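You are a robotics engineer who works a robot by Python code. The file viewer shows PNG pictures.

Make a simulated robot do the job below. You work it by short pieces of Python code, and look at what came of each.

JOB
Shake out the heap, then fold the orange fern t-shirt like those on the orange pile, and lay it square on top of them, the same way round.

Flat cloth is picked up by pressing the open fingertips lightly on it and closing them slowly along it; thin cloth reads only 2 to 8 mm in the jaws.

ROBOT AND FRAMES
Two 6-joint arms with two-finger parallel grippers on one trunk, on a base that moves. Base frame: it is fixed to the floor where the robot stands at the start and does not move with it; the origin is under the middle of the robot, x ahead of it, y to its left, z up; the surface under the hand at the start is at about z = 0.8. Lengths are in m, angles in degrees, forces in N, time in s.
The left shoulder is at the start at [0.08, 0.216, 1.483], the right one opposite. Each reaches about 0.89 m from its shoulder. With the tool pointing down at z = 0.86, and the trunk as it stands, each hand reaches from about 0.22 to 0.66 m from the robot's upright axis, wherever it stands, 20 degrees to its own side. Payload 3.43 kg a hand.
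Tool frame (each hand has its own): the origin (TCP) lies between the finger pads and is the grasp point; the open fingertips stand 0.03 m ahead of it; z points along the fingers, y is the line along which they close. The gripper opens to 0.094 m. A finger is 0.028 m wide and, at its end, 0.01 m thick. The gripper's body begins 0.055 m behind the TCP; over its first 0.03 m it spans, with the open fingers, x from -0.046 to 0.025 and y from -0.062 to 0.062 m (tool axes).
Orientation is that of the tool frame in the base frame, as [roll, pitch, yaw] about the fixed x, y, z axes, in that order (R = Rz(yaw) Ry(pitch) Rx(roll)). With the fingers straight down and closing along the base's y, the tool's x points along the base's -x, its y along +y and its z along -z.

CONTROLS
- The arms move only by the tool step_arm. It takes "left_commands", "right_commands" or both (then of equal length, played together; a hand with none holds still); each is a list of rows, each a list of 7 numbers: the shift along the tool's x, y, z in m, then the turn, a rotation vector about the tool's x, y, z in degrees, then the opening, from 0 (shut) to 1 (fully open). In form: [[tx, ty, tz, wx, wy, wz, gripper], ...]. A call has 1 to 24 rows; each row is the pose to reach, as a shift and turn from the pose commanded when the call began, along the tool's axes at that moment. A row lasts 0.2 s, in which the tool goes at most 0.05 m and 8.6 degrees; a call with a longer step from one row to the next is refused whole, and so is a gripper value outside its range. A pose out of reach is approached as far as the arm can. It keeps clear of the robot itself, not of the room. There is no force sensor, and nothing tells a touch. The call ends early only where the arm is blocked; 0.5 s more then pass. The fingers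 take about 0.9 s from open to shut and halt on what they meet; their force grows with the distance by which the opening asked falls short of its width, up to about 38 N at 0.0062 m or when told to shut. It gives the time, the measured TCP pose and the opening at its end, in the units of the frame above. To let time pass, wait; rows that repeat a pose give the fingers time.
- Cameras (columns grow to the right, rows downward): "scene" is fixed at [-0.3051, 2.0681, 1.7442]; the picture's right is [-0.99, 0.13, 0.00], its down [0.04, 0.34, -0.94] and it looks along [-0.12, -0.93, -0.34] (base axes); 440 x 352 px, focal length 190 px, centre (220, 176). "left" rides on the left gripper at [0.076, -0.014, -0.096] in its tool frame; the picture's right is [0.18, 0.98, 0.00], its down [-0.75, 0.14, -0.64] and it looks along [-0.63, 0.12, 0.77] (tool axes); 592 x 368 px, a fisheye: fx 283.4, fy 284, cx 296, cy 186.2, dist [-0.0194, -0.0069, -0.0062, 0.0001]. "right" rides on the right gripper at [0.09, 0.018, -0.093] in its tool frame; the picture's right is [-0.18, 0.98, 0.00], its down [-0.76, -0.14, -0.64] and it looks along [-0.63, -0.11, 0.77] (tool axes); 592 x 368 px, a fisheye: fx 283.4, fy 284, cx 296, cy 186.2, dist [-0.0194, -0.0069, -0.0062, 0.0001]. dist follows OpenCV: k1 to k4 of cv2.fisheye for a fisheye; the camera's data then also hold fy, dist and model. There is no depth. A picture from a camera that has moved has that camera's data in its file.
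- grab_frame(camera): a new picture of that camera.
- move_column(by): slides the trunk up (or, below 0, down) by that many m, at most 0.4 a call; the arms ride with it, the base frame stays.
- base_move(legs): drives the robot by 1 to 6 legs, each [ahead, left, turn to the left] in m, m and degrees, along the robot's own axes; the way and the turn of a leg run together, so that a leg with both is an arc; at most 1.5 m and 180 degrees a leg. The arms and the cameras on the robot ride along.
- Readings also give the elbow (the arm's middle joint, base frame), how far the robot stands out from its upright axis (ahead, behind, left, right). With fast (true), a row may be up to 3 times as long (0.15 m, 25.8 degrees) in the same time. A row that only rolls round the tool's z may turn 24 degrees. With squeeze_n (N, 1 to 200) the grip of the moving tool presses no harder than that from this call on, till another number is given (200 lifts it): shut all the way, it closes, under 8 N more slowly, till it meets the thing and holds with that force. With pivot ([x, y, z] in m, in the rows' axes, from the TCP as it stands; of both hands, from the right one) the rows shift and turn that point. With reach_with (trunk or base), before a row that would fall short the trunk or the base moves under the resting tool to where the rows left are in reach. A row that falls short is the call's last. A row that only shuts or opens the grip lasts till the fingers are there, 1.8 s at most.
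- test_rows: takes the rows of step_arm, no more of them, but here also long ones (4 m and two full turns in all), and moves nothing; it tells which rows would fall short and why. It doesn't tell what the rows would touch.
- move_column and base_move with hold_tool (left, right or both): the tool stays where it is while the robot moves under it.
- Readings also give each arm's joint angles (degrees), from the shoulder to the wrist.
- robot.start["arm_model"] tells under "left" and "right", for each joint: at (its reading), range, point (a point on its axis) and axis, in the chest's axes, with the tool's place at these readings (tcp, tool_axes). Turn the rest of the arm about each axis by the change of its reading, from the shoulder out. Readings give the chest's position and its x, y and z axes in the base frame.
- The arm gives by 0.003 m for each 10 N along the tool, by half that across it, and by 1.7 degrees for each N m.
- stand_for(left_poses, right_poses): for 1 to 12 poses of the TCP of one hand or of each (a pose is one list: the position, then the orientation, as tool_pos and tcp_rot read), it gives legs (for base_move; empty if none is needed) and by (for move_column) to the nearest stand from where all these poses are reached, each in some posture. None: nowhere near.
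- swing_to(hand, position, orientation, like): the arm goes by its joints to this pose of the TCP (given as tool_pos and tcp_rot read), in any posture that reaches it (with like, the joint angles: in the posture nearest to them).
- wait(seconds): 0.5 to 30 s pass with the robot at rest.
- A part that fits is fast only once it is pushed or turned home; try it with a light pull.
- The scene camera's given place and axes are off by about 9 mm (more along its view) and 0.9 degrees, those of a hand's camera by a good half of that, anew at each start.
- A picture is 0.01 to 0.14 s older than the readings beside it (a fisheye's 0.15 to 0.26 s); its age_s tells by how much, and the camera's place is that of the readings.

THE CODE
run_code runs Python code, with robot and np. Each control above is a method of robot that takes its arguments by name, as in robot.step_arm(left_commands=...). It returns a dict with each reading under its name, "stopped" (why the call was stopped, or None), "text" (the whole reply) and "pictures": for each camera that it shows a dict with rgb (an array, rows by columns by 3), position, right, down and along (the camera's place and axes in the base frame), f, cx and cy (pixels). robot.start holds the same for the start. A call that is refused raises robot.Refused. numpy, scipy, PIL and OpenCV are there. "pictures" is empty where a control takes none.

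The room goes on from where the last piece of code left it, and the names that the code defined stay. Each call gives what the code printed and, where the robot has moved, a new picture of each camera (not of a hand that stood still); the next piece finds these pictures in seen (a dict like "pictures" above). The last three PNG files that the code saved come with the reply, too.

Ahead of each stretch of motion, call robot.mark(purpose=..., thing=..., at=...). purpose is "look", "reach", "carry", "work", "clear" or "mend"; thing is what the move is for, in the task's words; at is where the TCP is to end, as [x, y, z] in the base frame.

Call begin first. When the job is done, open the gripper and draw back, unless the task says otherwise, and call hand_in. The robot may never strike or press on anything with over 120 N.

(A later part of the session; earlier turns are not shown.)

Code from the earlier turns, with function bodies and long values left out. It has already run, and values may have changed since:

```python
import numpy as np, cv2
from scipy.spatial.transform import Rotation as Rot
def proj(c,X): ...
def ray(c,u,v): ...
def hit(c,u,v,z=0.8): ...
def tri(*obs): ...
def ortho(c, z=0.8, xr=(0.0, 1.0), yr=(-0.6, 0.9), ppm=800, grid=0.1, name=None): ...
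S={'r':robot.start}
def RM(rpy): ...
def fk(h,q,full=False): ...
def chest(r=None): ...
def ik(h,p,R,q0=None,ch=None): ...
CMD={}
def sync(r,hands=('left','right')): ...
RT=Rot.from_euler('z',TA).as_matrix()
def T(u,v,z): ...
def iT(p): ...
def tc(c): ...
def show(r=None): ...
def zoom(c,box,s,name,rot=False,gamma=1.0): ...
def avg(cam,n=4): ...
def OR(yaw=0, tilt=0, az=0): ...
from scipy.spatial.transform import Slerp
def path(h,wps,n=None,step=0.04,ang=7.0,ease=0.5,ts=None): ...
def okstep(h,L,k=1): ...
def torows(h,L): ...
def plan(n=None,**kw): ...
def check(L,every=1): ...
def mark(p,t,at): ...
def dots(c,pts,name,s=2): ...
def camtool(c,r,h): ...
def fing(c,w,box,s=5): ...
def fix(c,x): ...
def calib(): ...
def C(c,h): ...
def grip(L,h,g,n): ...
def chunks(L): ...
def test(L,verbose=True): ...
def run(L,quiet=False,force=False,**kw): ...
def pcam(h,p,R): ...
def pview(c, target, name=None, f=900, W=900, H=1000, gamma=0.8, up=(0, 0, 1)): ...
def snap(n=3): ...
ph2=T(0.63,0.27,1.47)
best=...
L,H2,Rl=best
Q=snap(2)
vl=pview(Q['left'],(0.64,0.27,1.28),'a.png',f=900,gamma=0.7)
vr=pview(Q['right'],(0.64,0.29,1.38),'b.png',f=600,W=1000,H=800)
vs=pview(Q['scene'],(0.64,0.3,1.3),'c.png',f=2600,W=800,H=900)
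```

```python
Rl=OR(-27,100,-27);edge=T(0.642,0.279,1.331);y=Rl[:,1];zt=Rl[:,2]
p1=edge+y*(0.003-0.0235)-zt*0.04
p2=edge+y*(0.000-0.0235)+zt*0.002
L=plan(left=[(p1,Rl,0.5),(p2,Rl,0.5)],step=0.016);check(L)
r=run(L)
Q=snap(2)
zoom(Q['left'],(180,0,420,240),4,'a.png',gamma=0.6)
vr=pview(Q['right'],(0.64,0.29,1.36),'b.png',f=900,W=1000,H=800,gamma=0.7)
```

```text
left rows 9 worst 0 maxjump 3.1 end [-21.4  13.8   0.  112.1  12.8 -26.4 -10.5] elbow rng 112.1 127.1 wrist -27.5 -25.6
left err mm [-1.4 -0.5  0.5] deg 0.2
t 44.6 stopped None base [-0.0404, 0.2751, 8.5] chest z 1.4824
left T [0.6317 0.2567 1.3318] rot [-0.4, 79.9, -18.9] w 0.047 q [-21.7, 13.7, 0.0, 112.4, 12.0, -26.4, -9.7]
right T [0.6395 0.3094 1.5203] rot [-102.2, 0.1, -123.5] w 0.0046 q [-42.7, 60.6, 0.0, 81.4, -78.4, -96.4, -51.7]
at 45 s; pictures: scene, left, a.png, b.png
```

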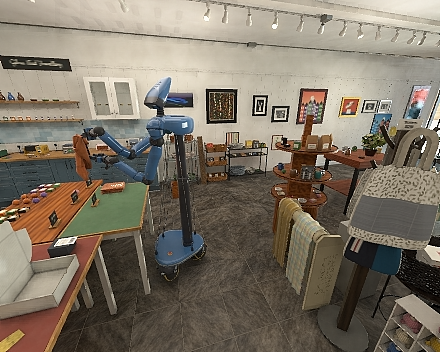

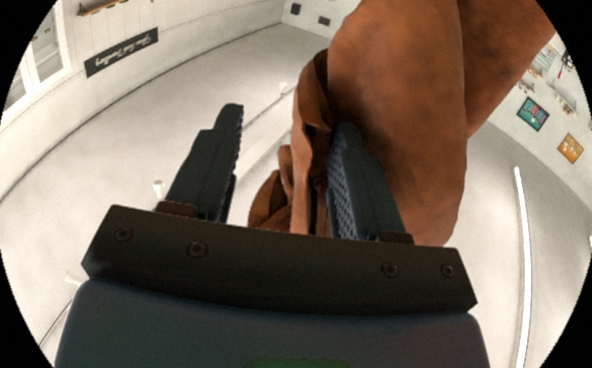

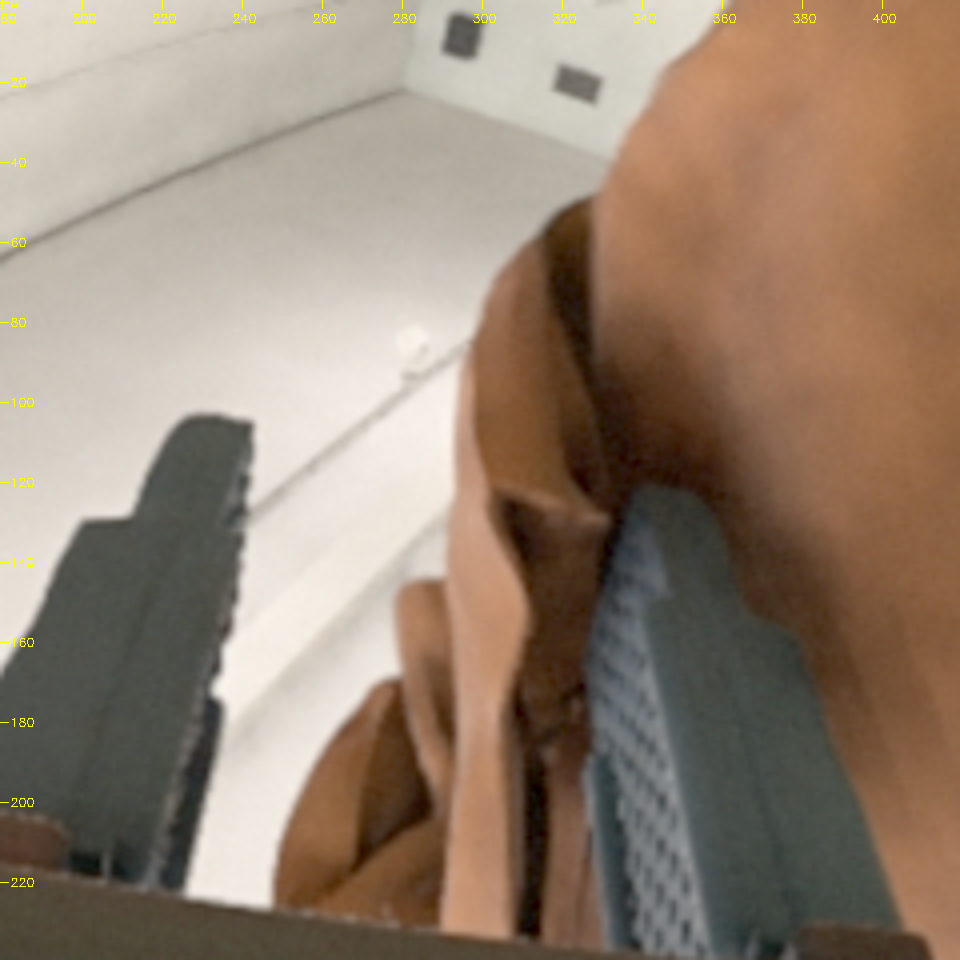

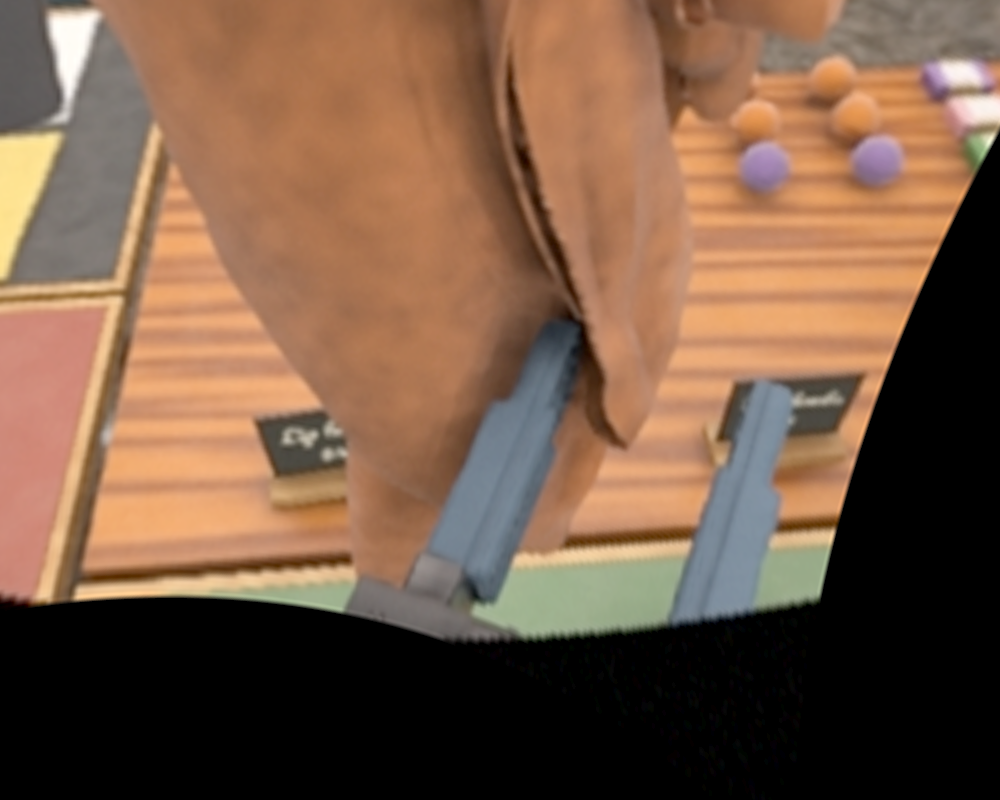

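```python
def intool(h,X):
    p,R=np.array(S['r'][h+'_tool_pos']),RM(S['r'][h+'_tcp_rot']);return (R.T@(RT@np.array(X)-p)).round(4)
X,e=tri((Q['left'],304,123),(vr,624,446));print(X,e,intool('left',X))
X,e=tri((Q['left'],331,130),(vr,603,432));print(X,e,intool('left',X))
X,e=tri((Q['left'],312,155),(vr,603,375));print(X,e,intool('left',X))
X,e=tri((Q['left'],338,121),(vr,583,325));print('tip',X,e,intool('left',X))
```

```text
[0.65105795 0.25311265 1.31869009] [0.0003, 0.0003] [0.0162 0.0056 0.0163]
[0.65620902 0.26160219 1.32001621] [0.0033, 0.0033] [0.015  0.0155 0.0173]
[0.65955806 0.25946114 1.34168502] [0.0003, 0.0003] [-0.0056  0.0151  0.025 ]
tip [0.68564772 0.26080896 1.33335526] [0.0001, 0.0001] [0.0065 0.0281 0.0458]
at 45 s; pictures: none, as the robot has not moved
```

```python
p,R=CMD['left']
def tl(d): return p+R@np.array(d)
L={'left':[(tl((0.005,-0.003,0.007)),R,0.5),(tl((0.010,-0.005,0.016)),R,0.5),(tl((0.012,-0.005,0.022)),R,0.4),(tl((0.012,-0.003,0.024)),R,0.27),(tl((0.012,0.0,0.024)),R,0.13),(tl((0.012,0.002,0.024)),R,0.0)]}
r=run(L)
Q=snap(2)
zoom(Q['left'],(180,0,420,240),4,'a.png',gamma=0.6)
vr=pview(Q['right'],(0.66,0.27,1.35),'b.png',f=1000,W=1000,H=800,gamma=0.7)
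```

```text
left err mm [-1.1  0.3  0.3] deg 0.2
t 46.9 stopped None base [-0.0404, 0.2751, 8.5] chest z 1.4824
left T [0.6558 0.2476 1.324 ] rot [-0.5, 79.8, -19.0] w 0.0037 q [-21.6, 16.7, 0.0, 106.4, 13.4, -23.4, -11.3]
right T [0.6395 0.3096 1.5202] rot [-102.2, 0.1, -123.5] w 0.0046 q [-42.7, 60.6, 0.0, 81.4, -78.4, -96.4, -51.7]
at 47 s; pictures: scene, left, a.png, b.png
```

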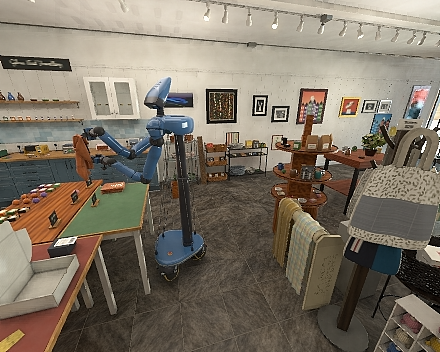

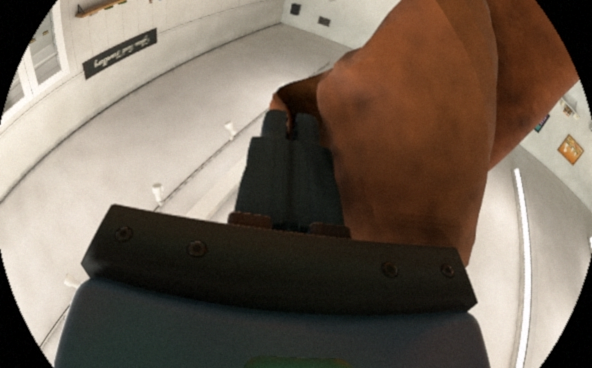

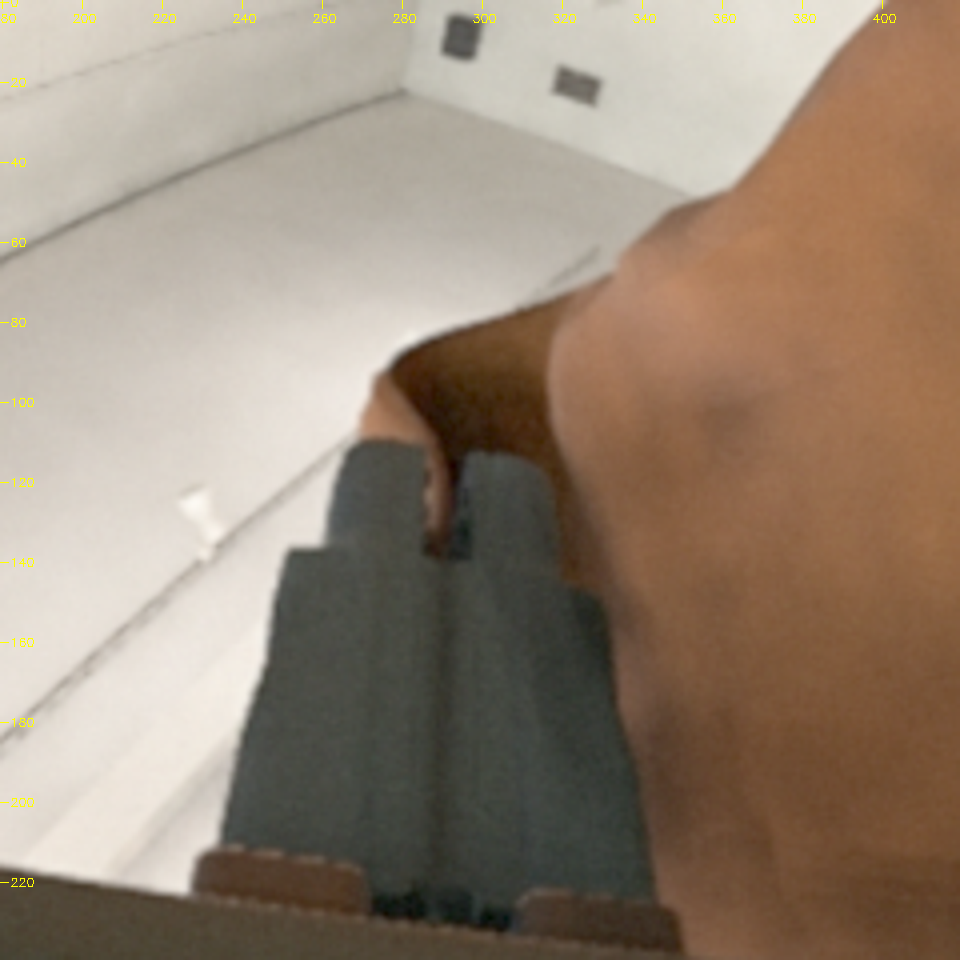

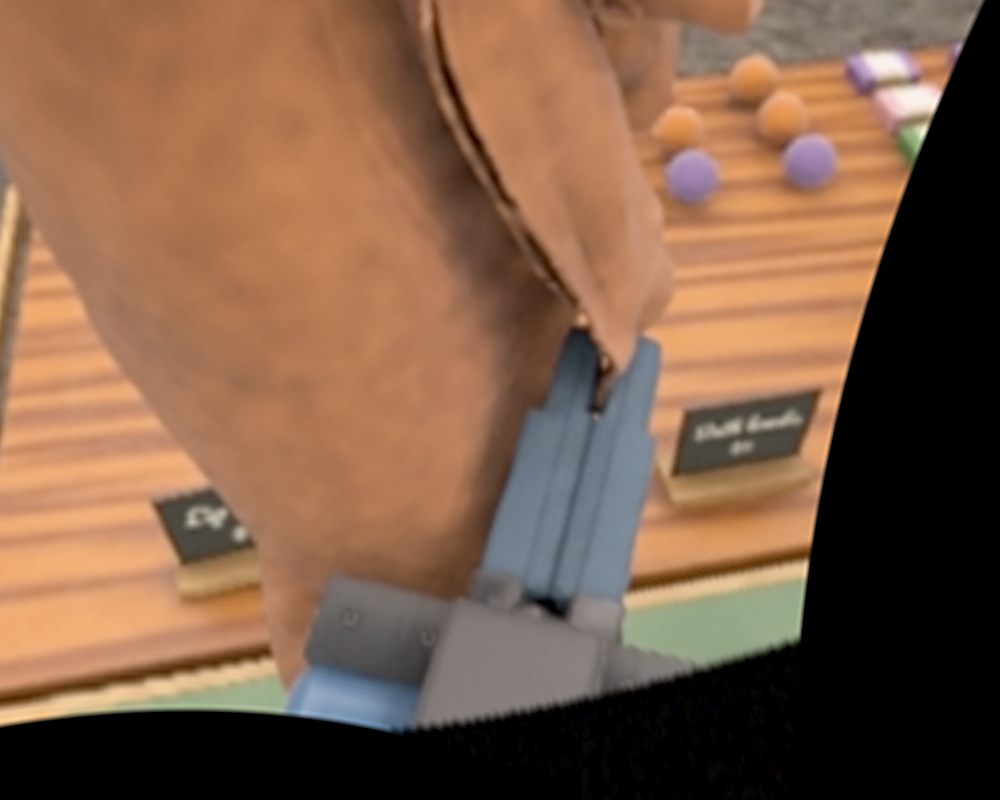

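```python
RL=OR(-100,76,-10);RR=OR(100,76,10)
def mid(h,R,t): return Slerp([0,1],Rot.from_matrix([CMD[h][1],R]))(t).as_matrix()
L=plan(left=[(T(0.61,0.33,1.33),mid('left',RL,0.5),0),(T(0.56,0.44,1.43),RL,0)],right=[(T(0.60,0.245,1.49),mid('right',RR,0.6),0),(T(0.56,0.22,1.43),RR,0)]);check(L)
print([round(float(np.linalg.norm(a[0]+a[1][:,2]*.03-b[0]-b[1][:,2]*.03)),3) for a,b in zip(L['left'],L['right'])])
mark('work','shake out the t-shirt: spread its hem between both hands',T(0.56,0.44,1.43))
r=run(L)
robot.wait(seconds=1)
Q=snap(2)
vl=pview(Q['left'],(0.6,0.3,1.33),'a.png',f=420,gamma=0.7,W=1000,H=800)
vr=pview(Q['right'],(0.6,0.33,1.33),'b.png',f=420,W=1000,H=800,gamma=0.7)
vs=pview(Q['scene'],(0.58,0.3,1.2),'c.png',f=2400,W=800,H=900)
```

```text
left rows 16 worst 0 maxjump 5.9 end [ -4.2  26.2   0.  143.7   5.8 -93.9 -91.1] elbow rng 107.6 143.7 wrist -93.9 -25.9
right rows 16 worst 0 maxjump 5.5 end [-23.1  27.7   0.  139.3 -12.9 -91.3 -87. ] elbow rng 84.3 139.3 wrist -95.4 -91.3
[0.192, 0.189, 0.186, 0.183, 0.18, 0.178, 0.178, 0.179, 0.18, 0.179, 0.177, 0.178, 0.183, 0.19, 0.2, 0.21]
left err mm [-1.6 -0.8  0.5] deg 0.1
right err mm [-0.9  0.5 -0. ] deg 0.5
t 51.0 stopped None base [-0.0404, 0.2751, 8.5] chest z 1.4824
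left T [0.5584 0.4392 1.4305] rot [104.0, -0.1, 88.4] w 0.0037 q [-4.4, 26.2, 0.0, 144.0, 5.6, -94.2, -91.1]
right T [0.5591 0.2205 1.43  ] rot [-103.7, 0.2, -71.2] w 0.0046 q [-23.0, 27.4, 0.0, 139.5, -12.4, -91.0, -86.9]
at 53 s; pictures: scene, right, left, a.png, b.png, c.png
```

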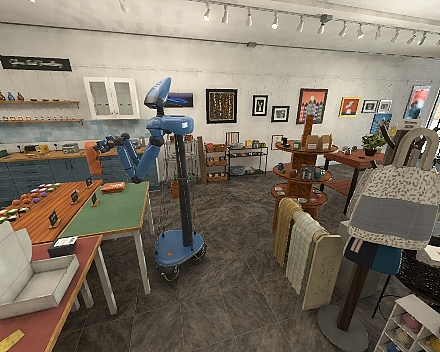

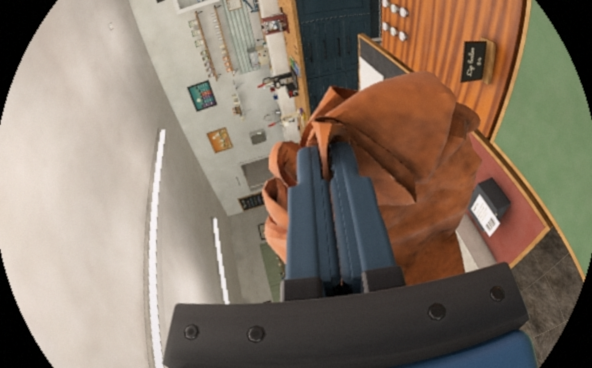

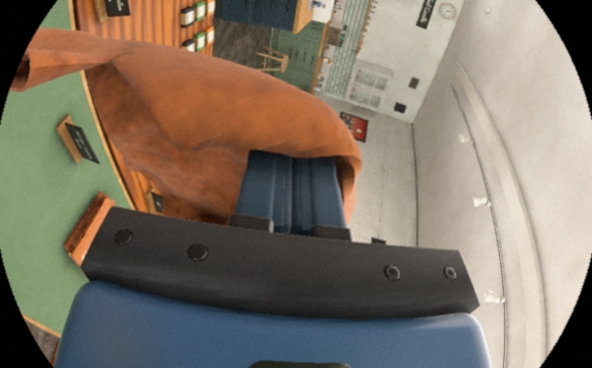

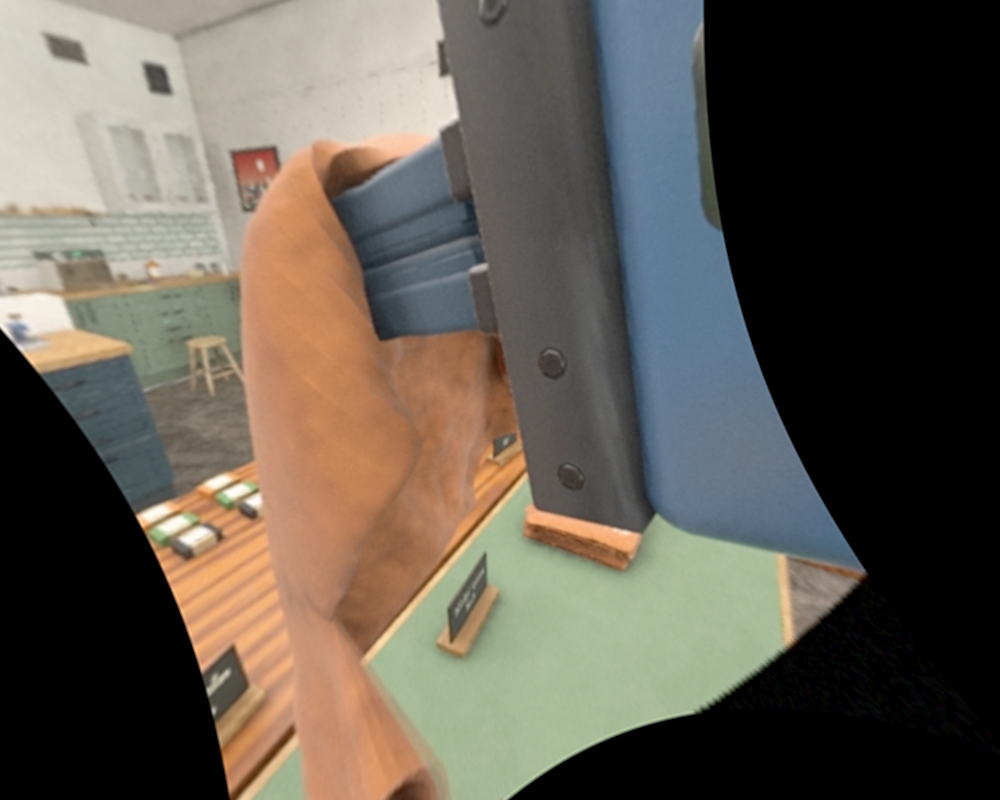

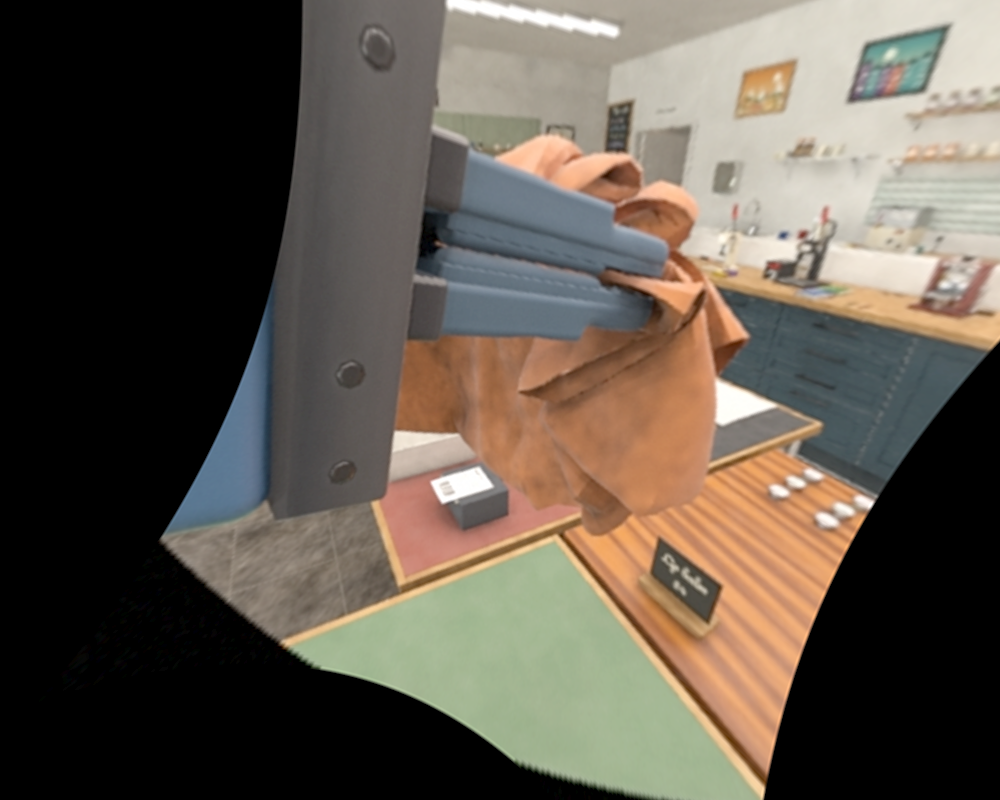

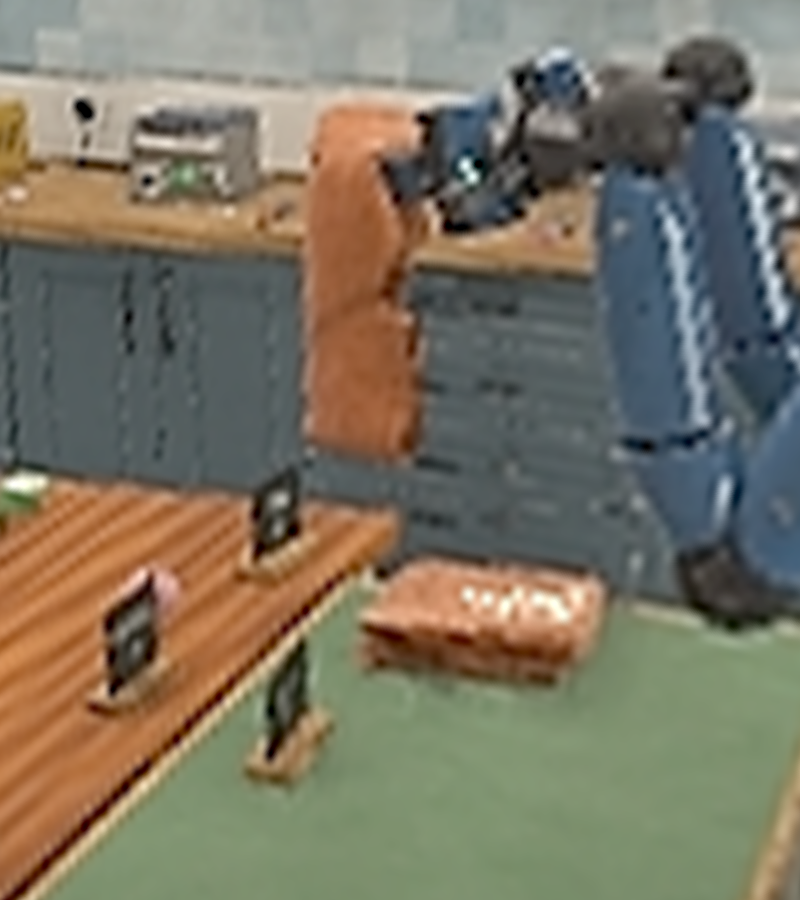

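```python
mark('mend','t-shirt: free the second layer caught in the right jaws',T(0.47,0.02,1.17))
pr,Rr=T(0.47,0.03,1.17),OR(130,80,45)
RL2=OR(-105,62,-15)
L={'right':[(*CMD['right'],0.6)],'left':[(*CMD['left'],0)]}
L2=plan(right=[(T(0.53,0.15,1.37),OR(108,66,18),0.6),(pr,Rr,0.6)],left=[(T(0.60,0.36,1.47),RL2,0)])
for h in L: L[h]+=[(p,R,0.6 if h=='right' else 0) for p,R,g in L2[h]]
check(L)
c=pcam('right',pr,Rr);print(proj(c,np.array([T(0.63,0.35,z) for z in (0.9,1.1,1.3,1.45)])).round().tolist())
r=run(L)
robot.wait(seconds=3)
Q=snap(1)
vl=pview(Q['left'],(0.62,0.35,1.35),'a.png',f=420,gamma=0.7,W=1000,H=800)
vr=pview(Q['right'],(0.63,0.35,1.17),'b.png',f=750,W=800,H=1000,gamma=0.7)
vs=pview(Q['scene'],(0.62,0.35,1.17),'c.png',f=2400,W=800,H=1000)
```

```text
right rows 11 worst 0 maxjump 13.2 end [  35.6   -6.5    0.   119.    77.1  -85.2 -151.1] elbow rng 119.0 146.4 wrist -99.5 -79.7
left rows 11 worst 0 maxjump 2.4 end [ -14.4   45.5    0.   128.     0.7 -111.5  -90.1] elbow rng 128.0 143.6 wrist -111.5 -93.9
[[420.0, 82.0], [319.0, 109.0], [208.0, 148.0], [140.0, 176.0]]
right err mm [ 0.1 -0.3 -0.4] deg 0.4
left err mm [-1.8 -0.1  0.7] deg 0.1
t 56.1 stopped None base [-0.0404, 0.2751, 8.5] chest z 1.4824
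left T [0.5982 0.3599 1.4707] rot [118.0, -0.1, 83.5] w 0.0038 q [-14.6, 45.6, 0.0, 128.4, 0.4, -111.9, -90.1]
right T [0.4701 0.0297 1.1696] rot [-99.6, 5.0, -37.4] w 0.0568 q [35.7, -6.5, 0.0, 118.7, 77.6, -85.1, -151.5]
at 60 s; pictures: scene, right, left, a.png, b.png, c.png
```

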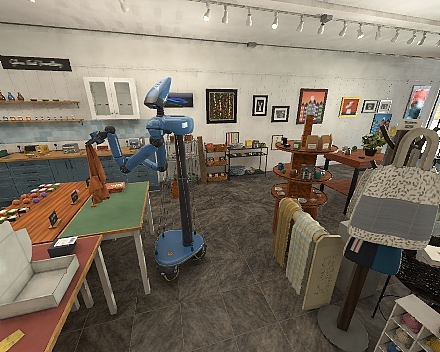

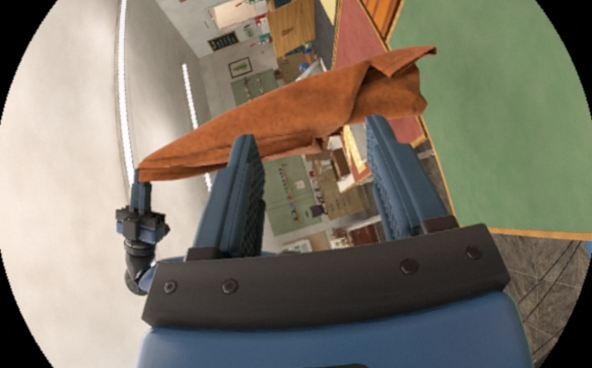

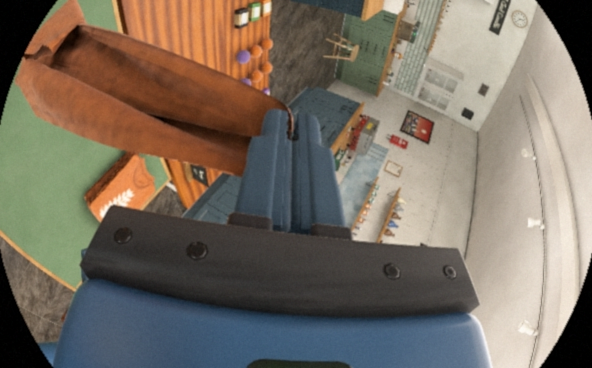

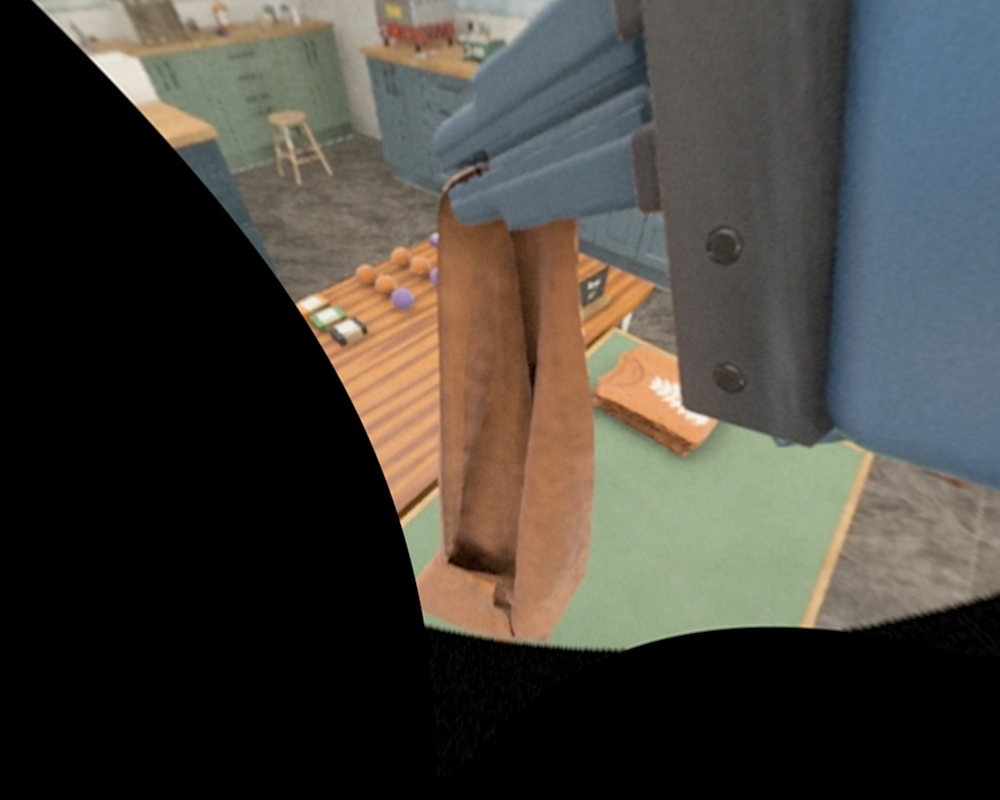

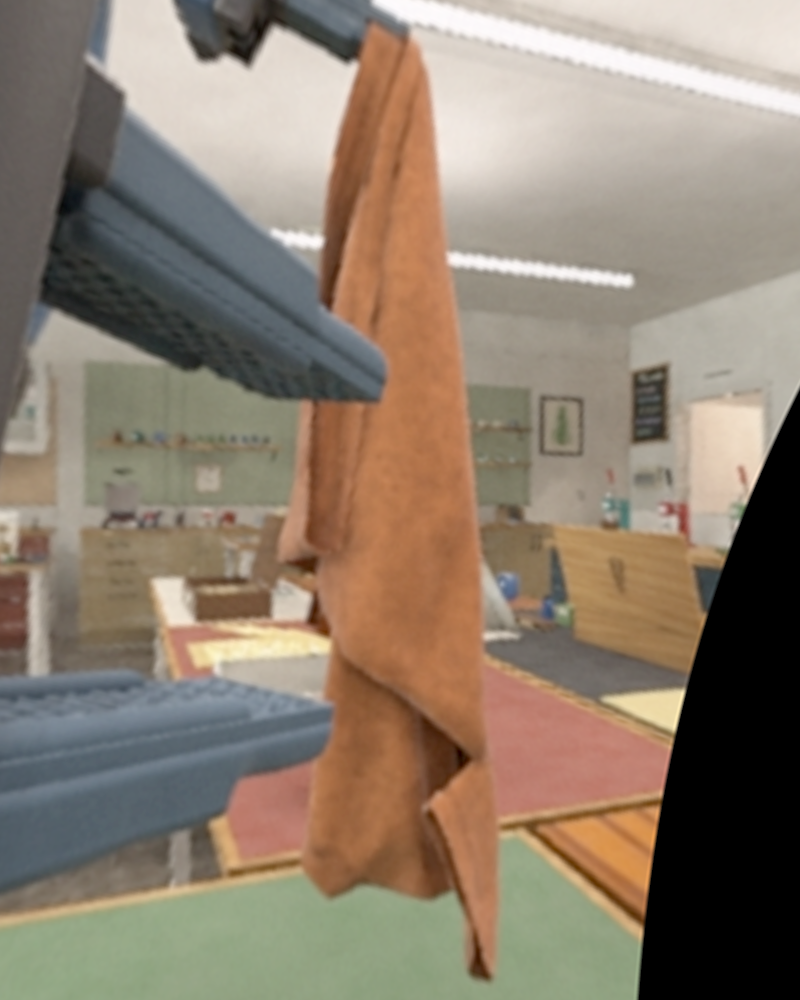

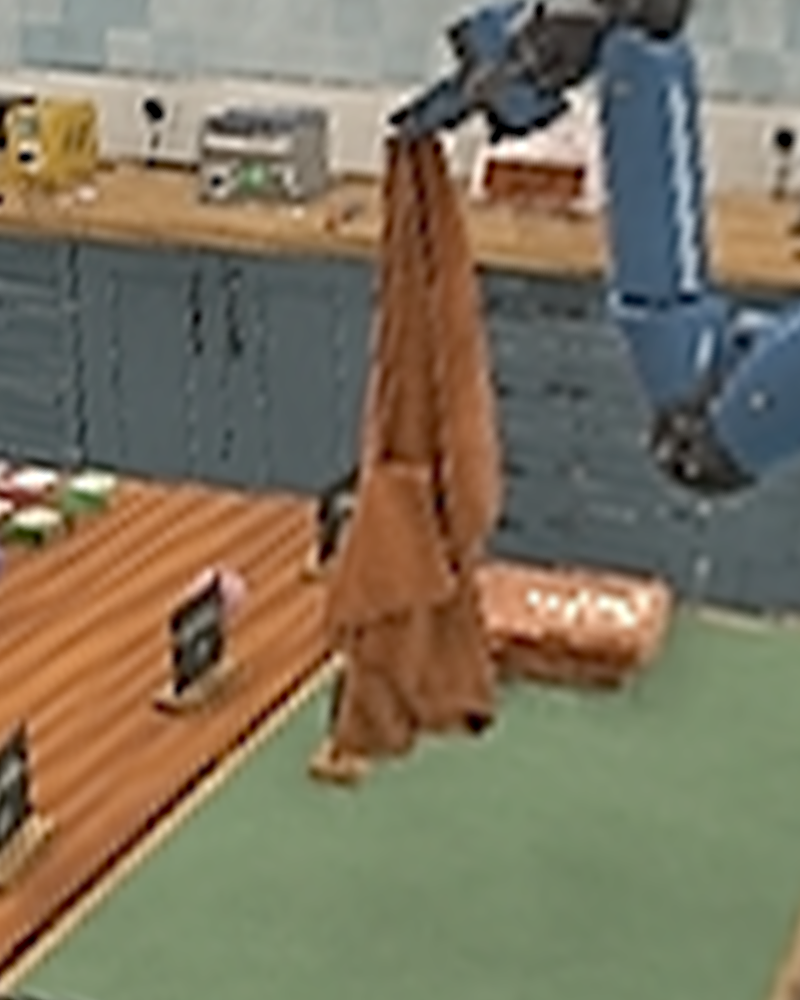

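```python
Q=snap(3)
vl=pview(Q['left'],(0.6,0.35,1.2),'a.png',f=1100,gamma=0.7,W=900,H=900)
vr=pview(Q['right'],(0.58,0.36,1.14),'b.png',f=2000,W=900,H=1000,gamma=0.65)
vs=pview(Q['scene'],(0.6,0.35,1.15),'c.png',f=4000,W=800,H=900)
print(vl['position'],vr['position'])
```

```text
[0.53070881 0.45218516 1.50690592] [ 0.45822069 -0.09338612  1.17587009]
at 61 s; pictures: a.png, b.png, c.png
```

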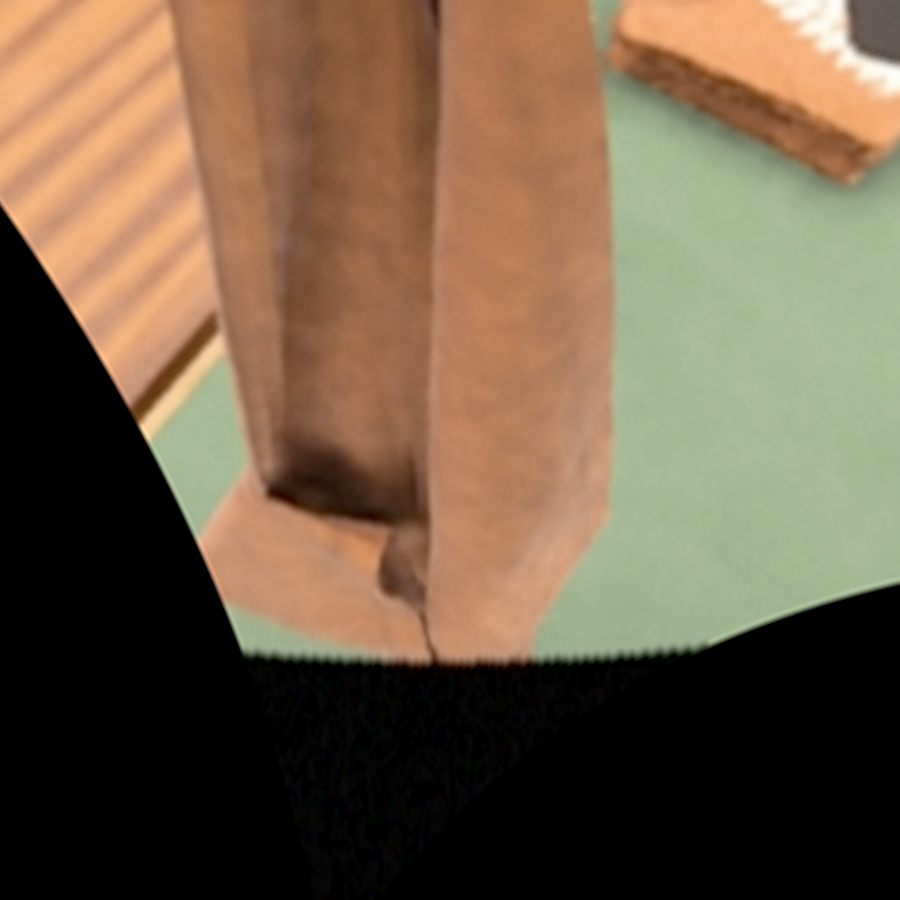

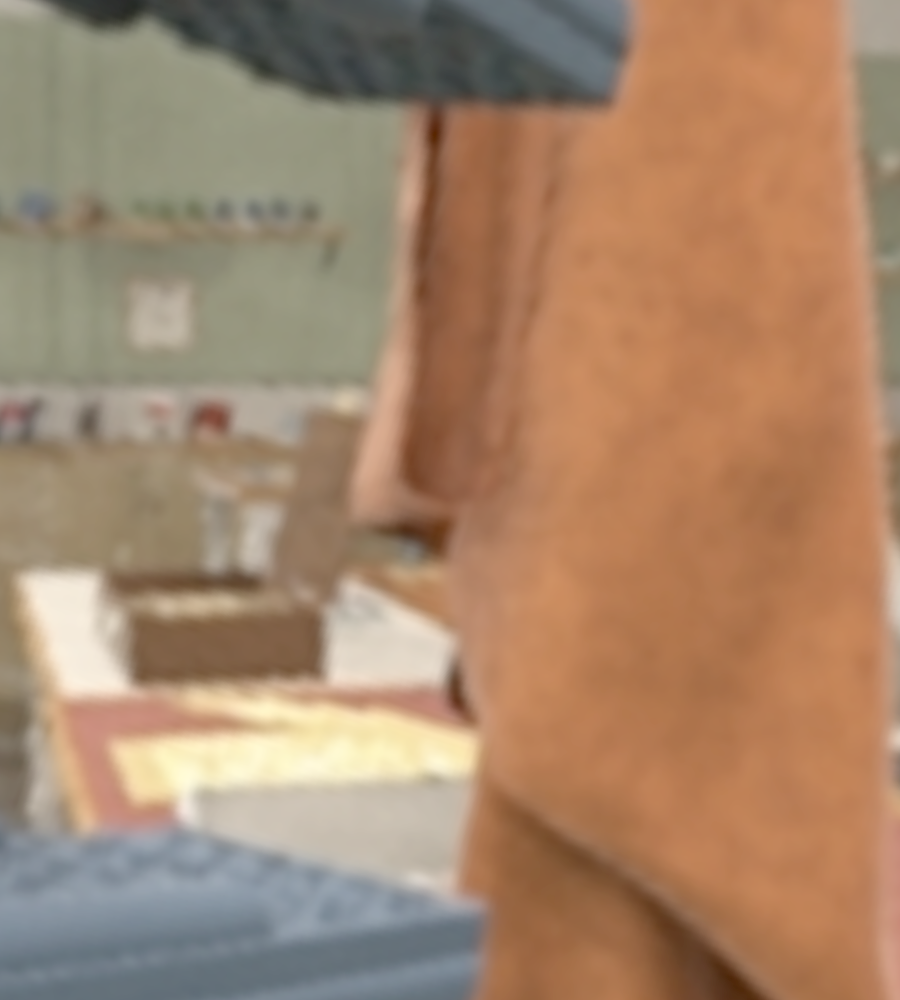

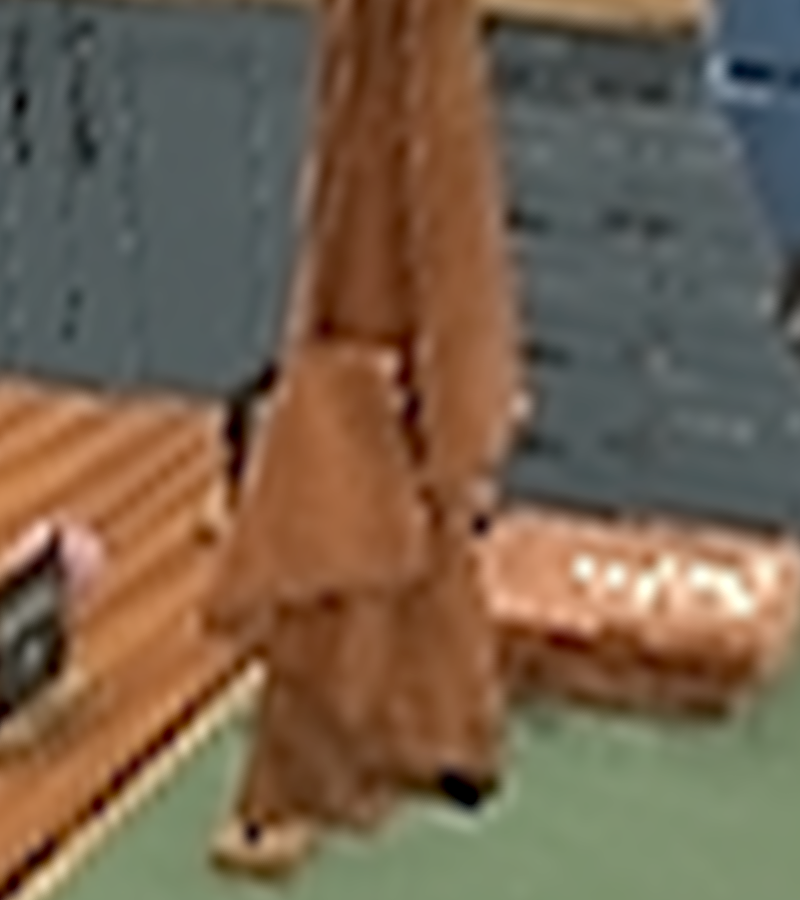

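```python
print(tri((vr,410,480),(vl,608,515)),tri((vr,410,480),(vs,522,405)),tri((vr,355,520),(vs,480,500)),tri((vr,355,520),(vl,535,650)))
for d in (0.38,0.41,0.44,0.47,0.5):
    p=vr['position']+ray(vr,420,490)*d;print(d,p.round(3),proj(vl,p).round(),proj(vs,p).round())
```

```text
(array([0.5569058 , 0.32079812, 1.14709912]), [0.0036, 0.0036]) (array([0.55525638, 0.28664149, 1.15407607]), [0.0052, 0.0052]) (array([0.55643999, 0.36170959, 1.13439366]), [0.0016, 0.0016]) (array([0.5545805 , 0.37150921, 1.13439699]), [0.005, 0.005])
0.38 [0.551 0.274 1.149] [684. 412.] [543. 418.]
0.41 [0.558 0.303 1.147] [623. 466.] [511. 437.]
0.44 [0.566 0.332 1.145] [561. 522.] [479. 457.]
0.47 [0.573 0.361 1.142] [497. 579.] [446. 477.]
0.5 [0.58 0.39 1.14] [431. 639.] [412. 498.]
at 61 s; pictures: none, as the robot has not moved
```

```python
Rr=OR(75,88,75);H1=T(0.563,0.31,1.16);pr=H1-Rr[:,2]*0.10
L=plan(right=[(pr,Rr,0.55)]);check(L)
mark('reach','hem corner of the t-shirt',H1)
r=run(L)
Q=snap(3)
vr=pview(Q['right'],(0.565,0.32,1.16),'a.png',f=1200,W=900,H=900,gamma=0.65)
vl=pview(Q['left'],(0.58,0.3,1.2),'b.png',f=1100,gamma=0.7,W=900,H=900)
print(vr['position'],proj(vr,[0.557,0.32,1.147]))
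```

```text
right rows 15 worst 0 maxjump 6.6 end [  6.9   8.5   0.   95.6  86.  -82.5 -75.6] elbow rng 95.6 118.9 wrist -86.9 -82.5
right err mm [-0.2  0.2  0.3] deg 0.2
t 65.4 stopped None base [-0.0404, 0.2751, 8.5] chest z 1.4824
left T [0.5985 0.3598 1.4706] rot [117.9, -0.1, 83.5] w 0.0038 q [-14.6, 45.5, 0.0, 128.4, 0.4, -111.8, -90.1]
right T [0.537  0.2136 1.1638] rot [-178.3, 87.8, -95.0] w 0.0518 q [6.9, 8.3, 0.0, 96.0, 85.8, -82.5, -75.3]
[0.50225737 0.11352578 1.08817397] [408.46092864 512.95192986]
at 65 s; pictures: scene, right, a.png, b.png
```

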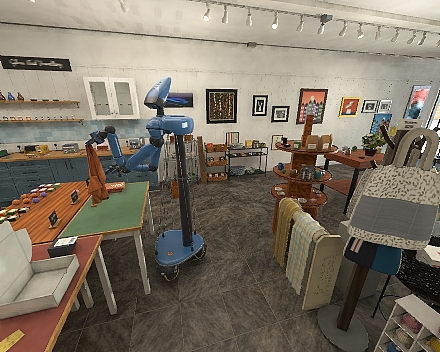

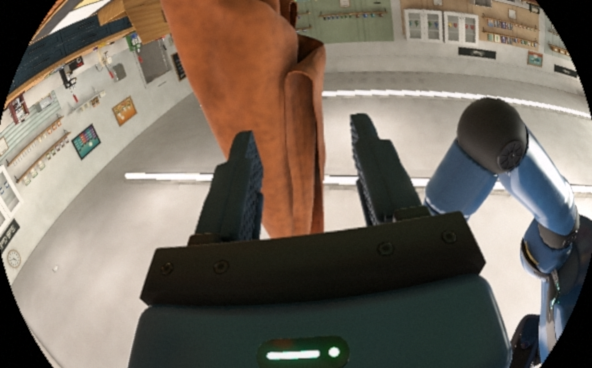

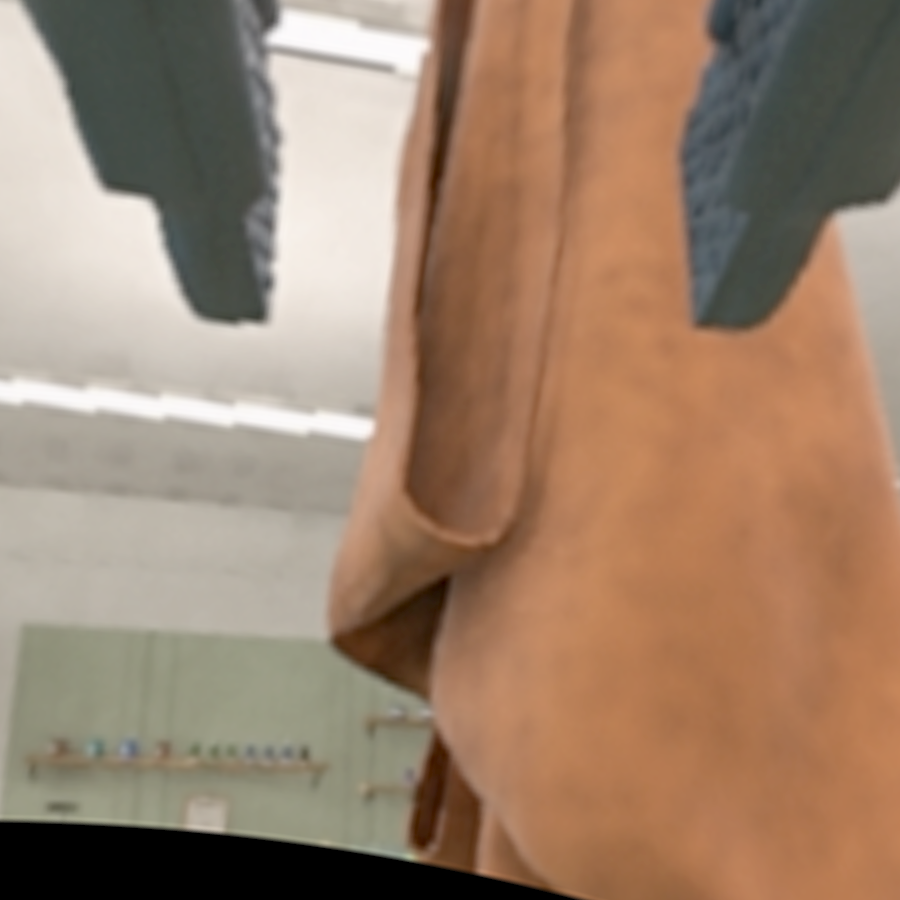

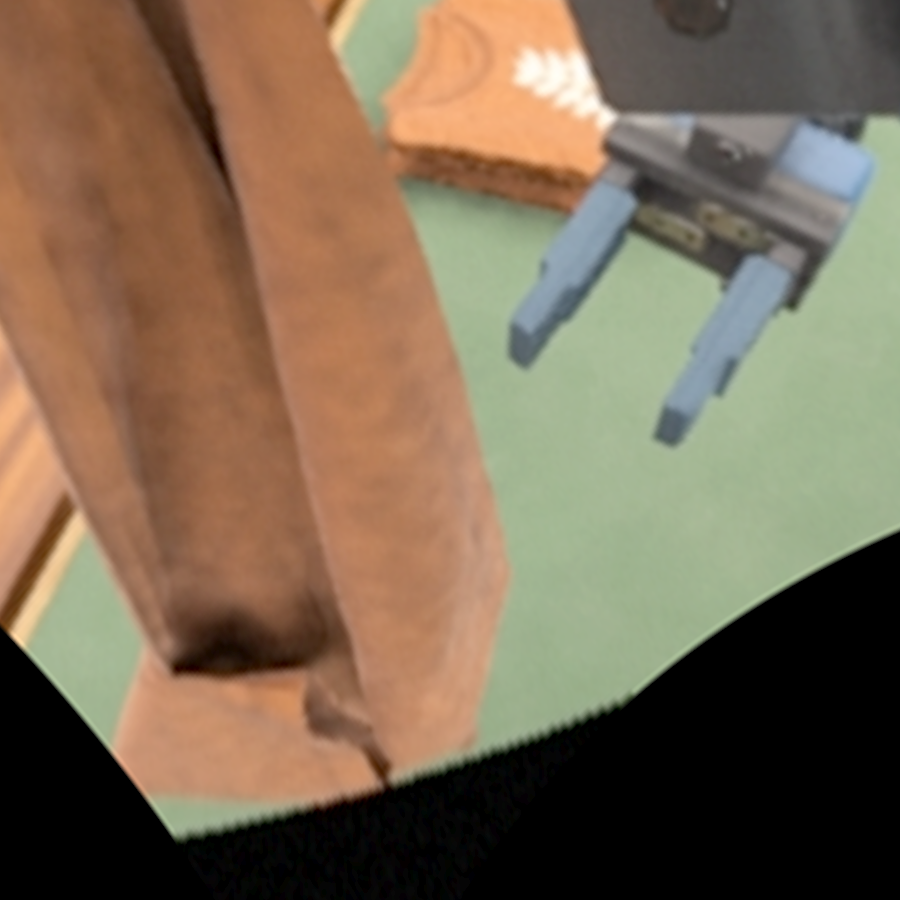

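```python
print(tri((vr,405,490),(vl,508,570)))
Rr=OR(72,88,72);y=Rr[:,1];zt=Rr[:,2];edge=T(0.578,0.315,1.158)
print(iT(y))
p1=edge+y*(0.0259-0.003)-zt*0.04;p2=edge+y*(0.0259-0.001)+zt*0.008
L=plan(right=[(p1,Rr,0.55),(p2,Rr,0.55)],step=0.016);check(L)
r=run(L)
Q=snap(2)
zoom(Q['right'],(180,0,420,240),4,'a.png',gamma=0.6)
vl=pview(Q['left'],(0.57,0.31,1.17),'b.png',f=1500,gamma=0.7,W=900,H=800)
```

```text
(array([0.55454688, 0.31334074, 1.14931026]), [0.0, 0.0])
[-0.9511  0.309  -0.    ]
right rows 9 worst 0 maxjump 3.1 end [ -9.8  10.3   0.   92.1  81.3 -63.3 -75. ] elbow rng 92.1 96.5 wrist -80.9 -63.3
right err mm [0.3 0.2 0.2] deg 0.4
t 67.6 stopped None base [-0.0404, 0.2751, 8.5] chest z 1.4824
left T [0.5985 0.36   1.4706] rot [117.9, -0.1, 83.5] w 0.0038 q [-14.6, 45.5, 0.0, 128.4, 0.4, -111.9, -90.1]
right T [0.5571 0.3305 1.1579] rot [-177.1, 87.8, -96.4] w 0.0518 q [-9.7, 10.5, 0.0, 92.1, 81.2, -63.7, -74.9]
at 69 s; pictures: scene, right, a.png, b.png
```

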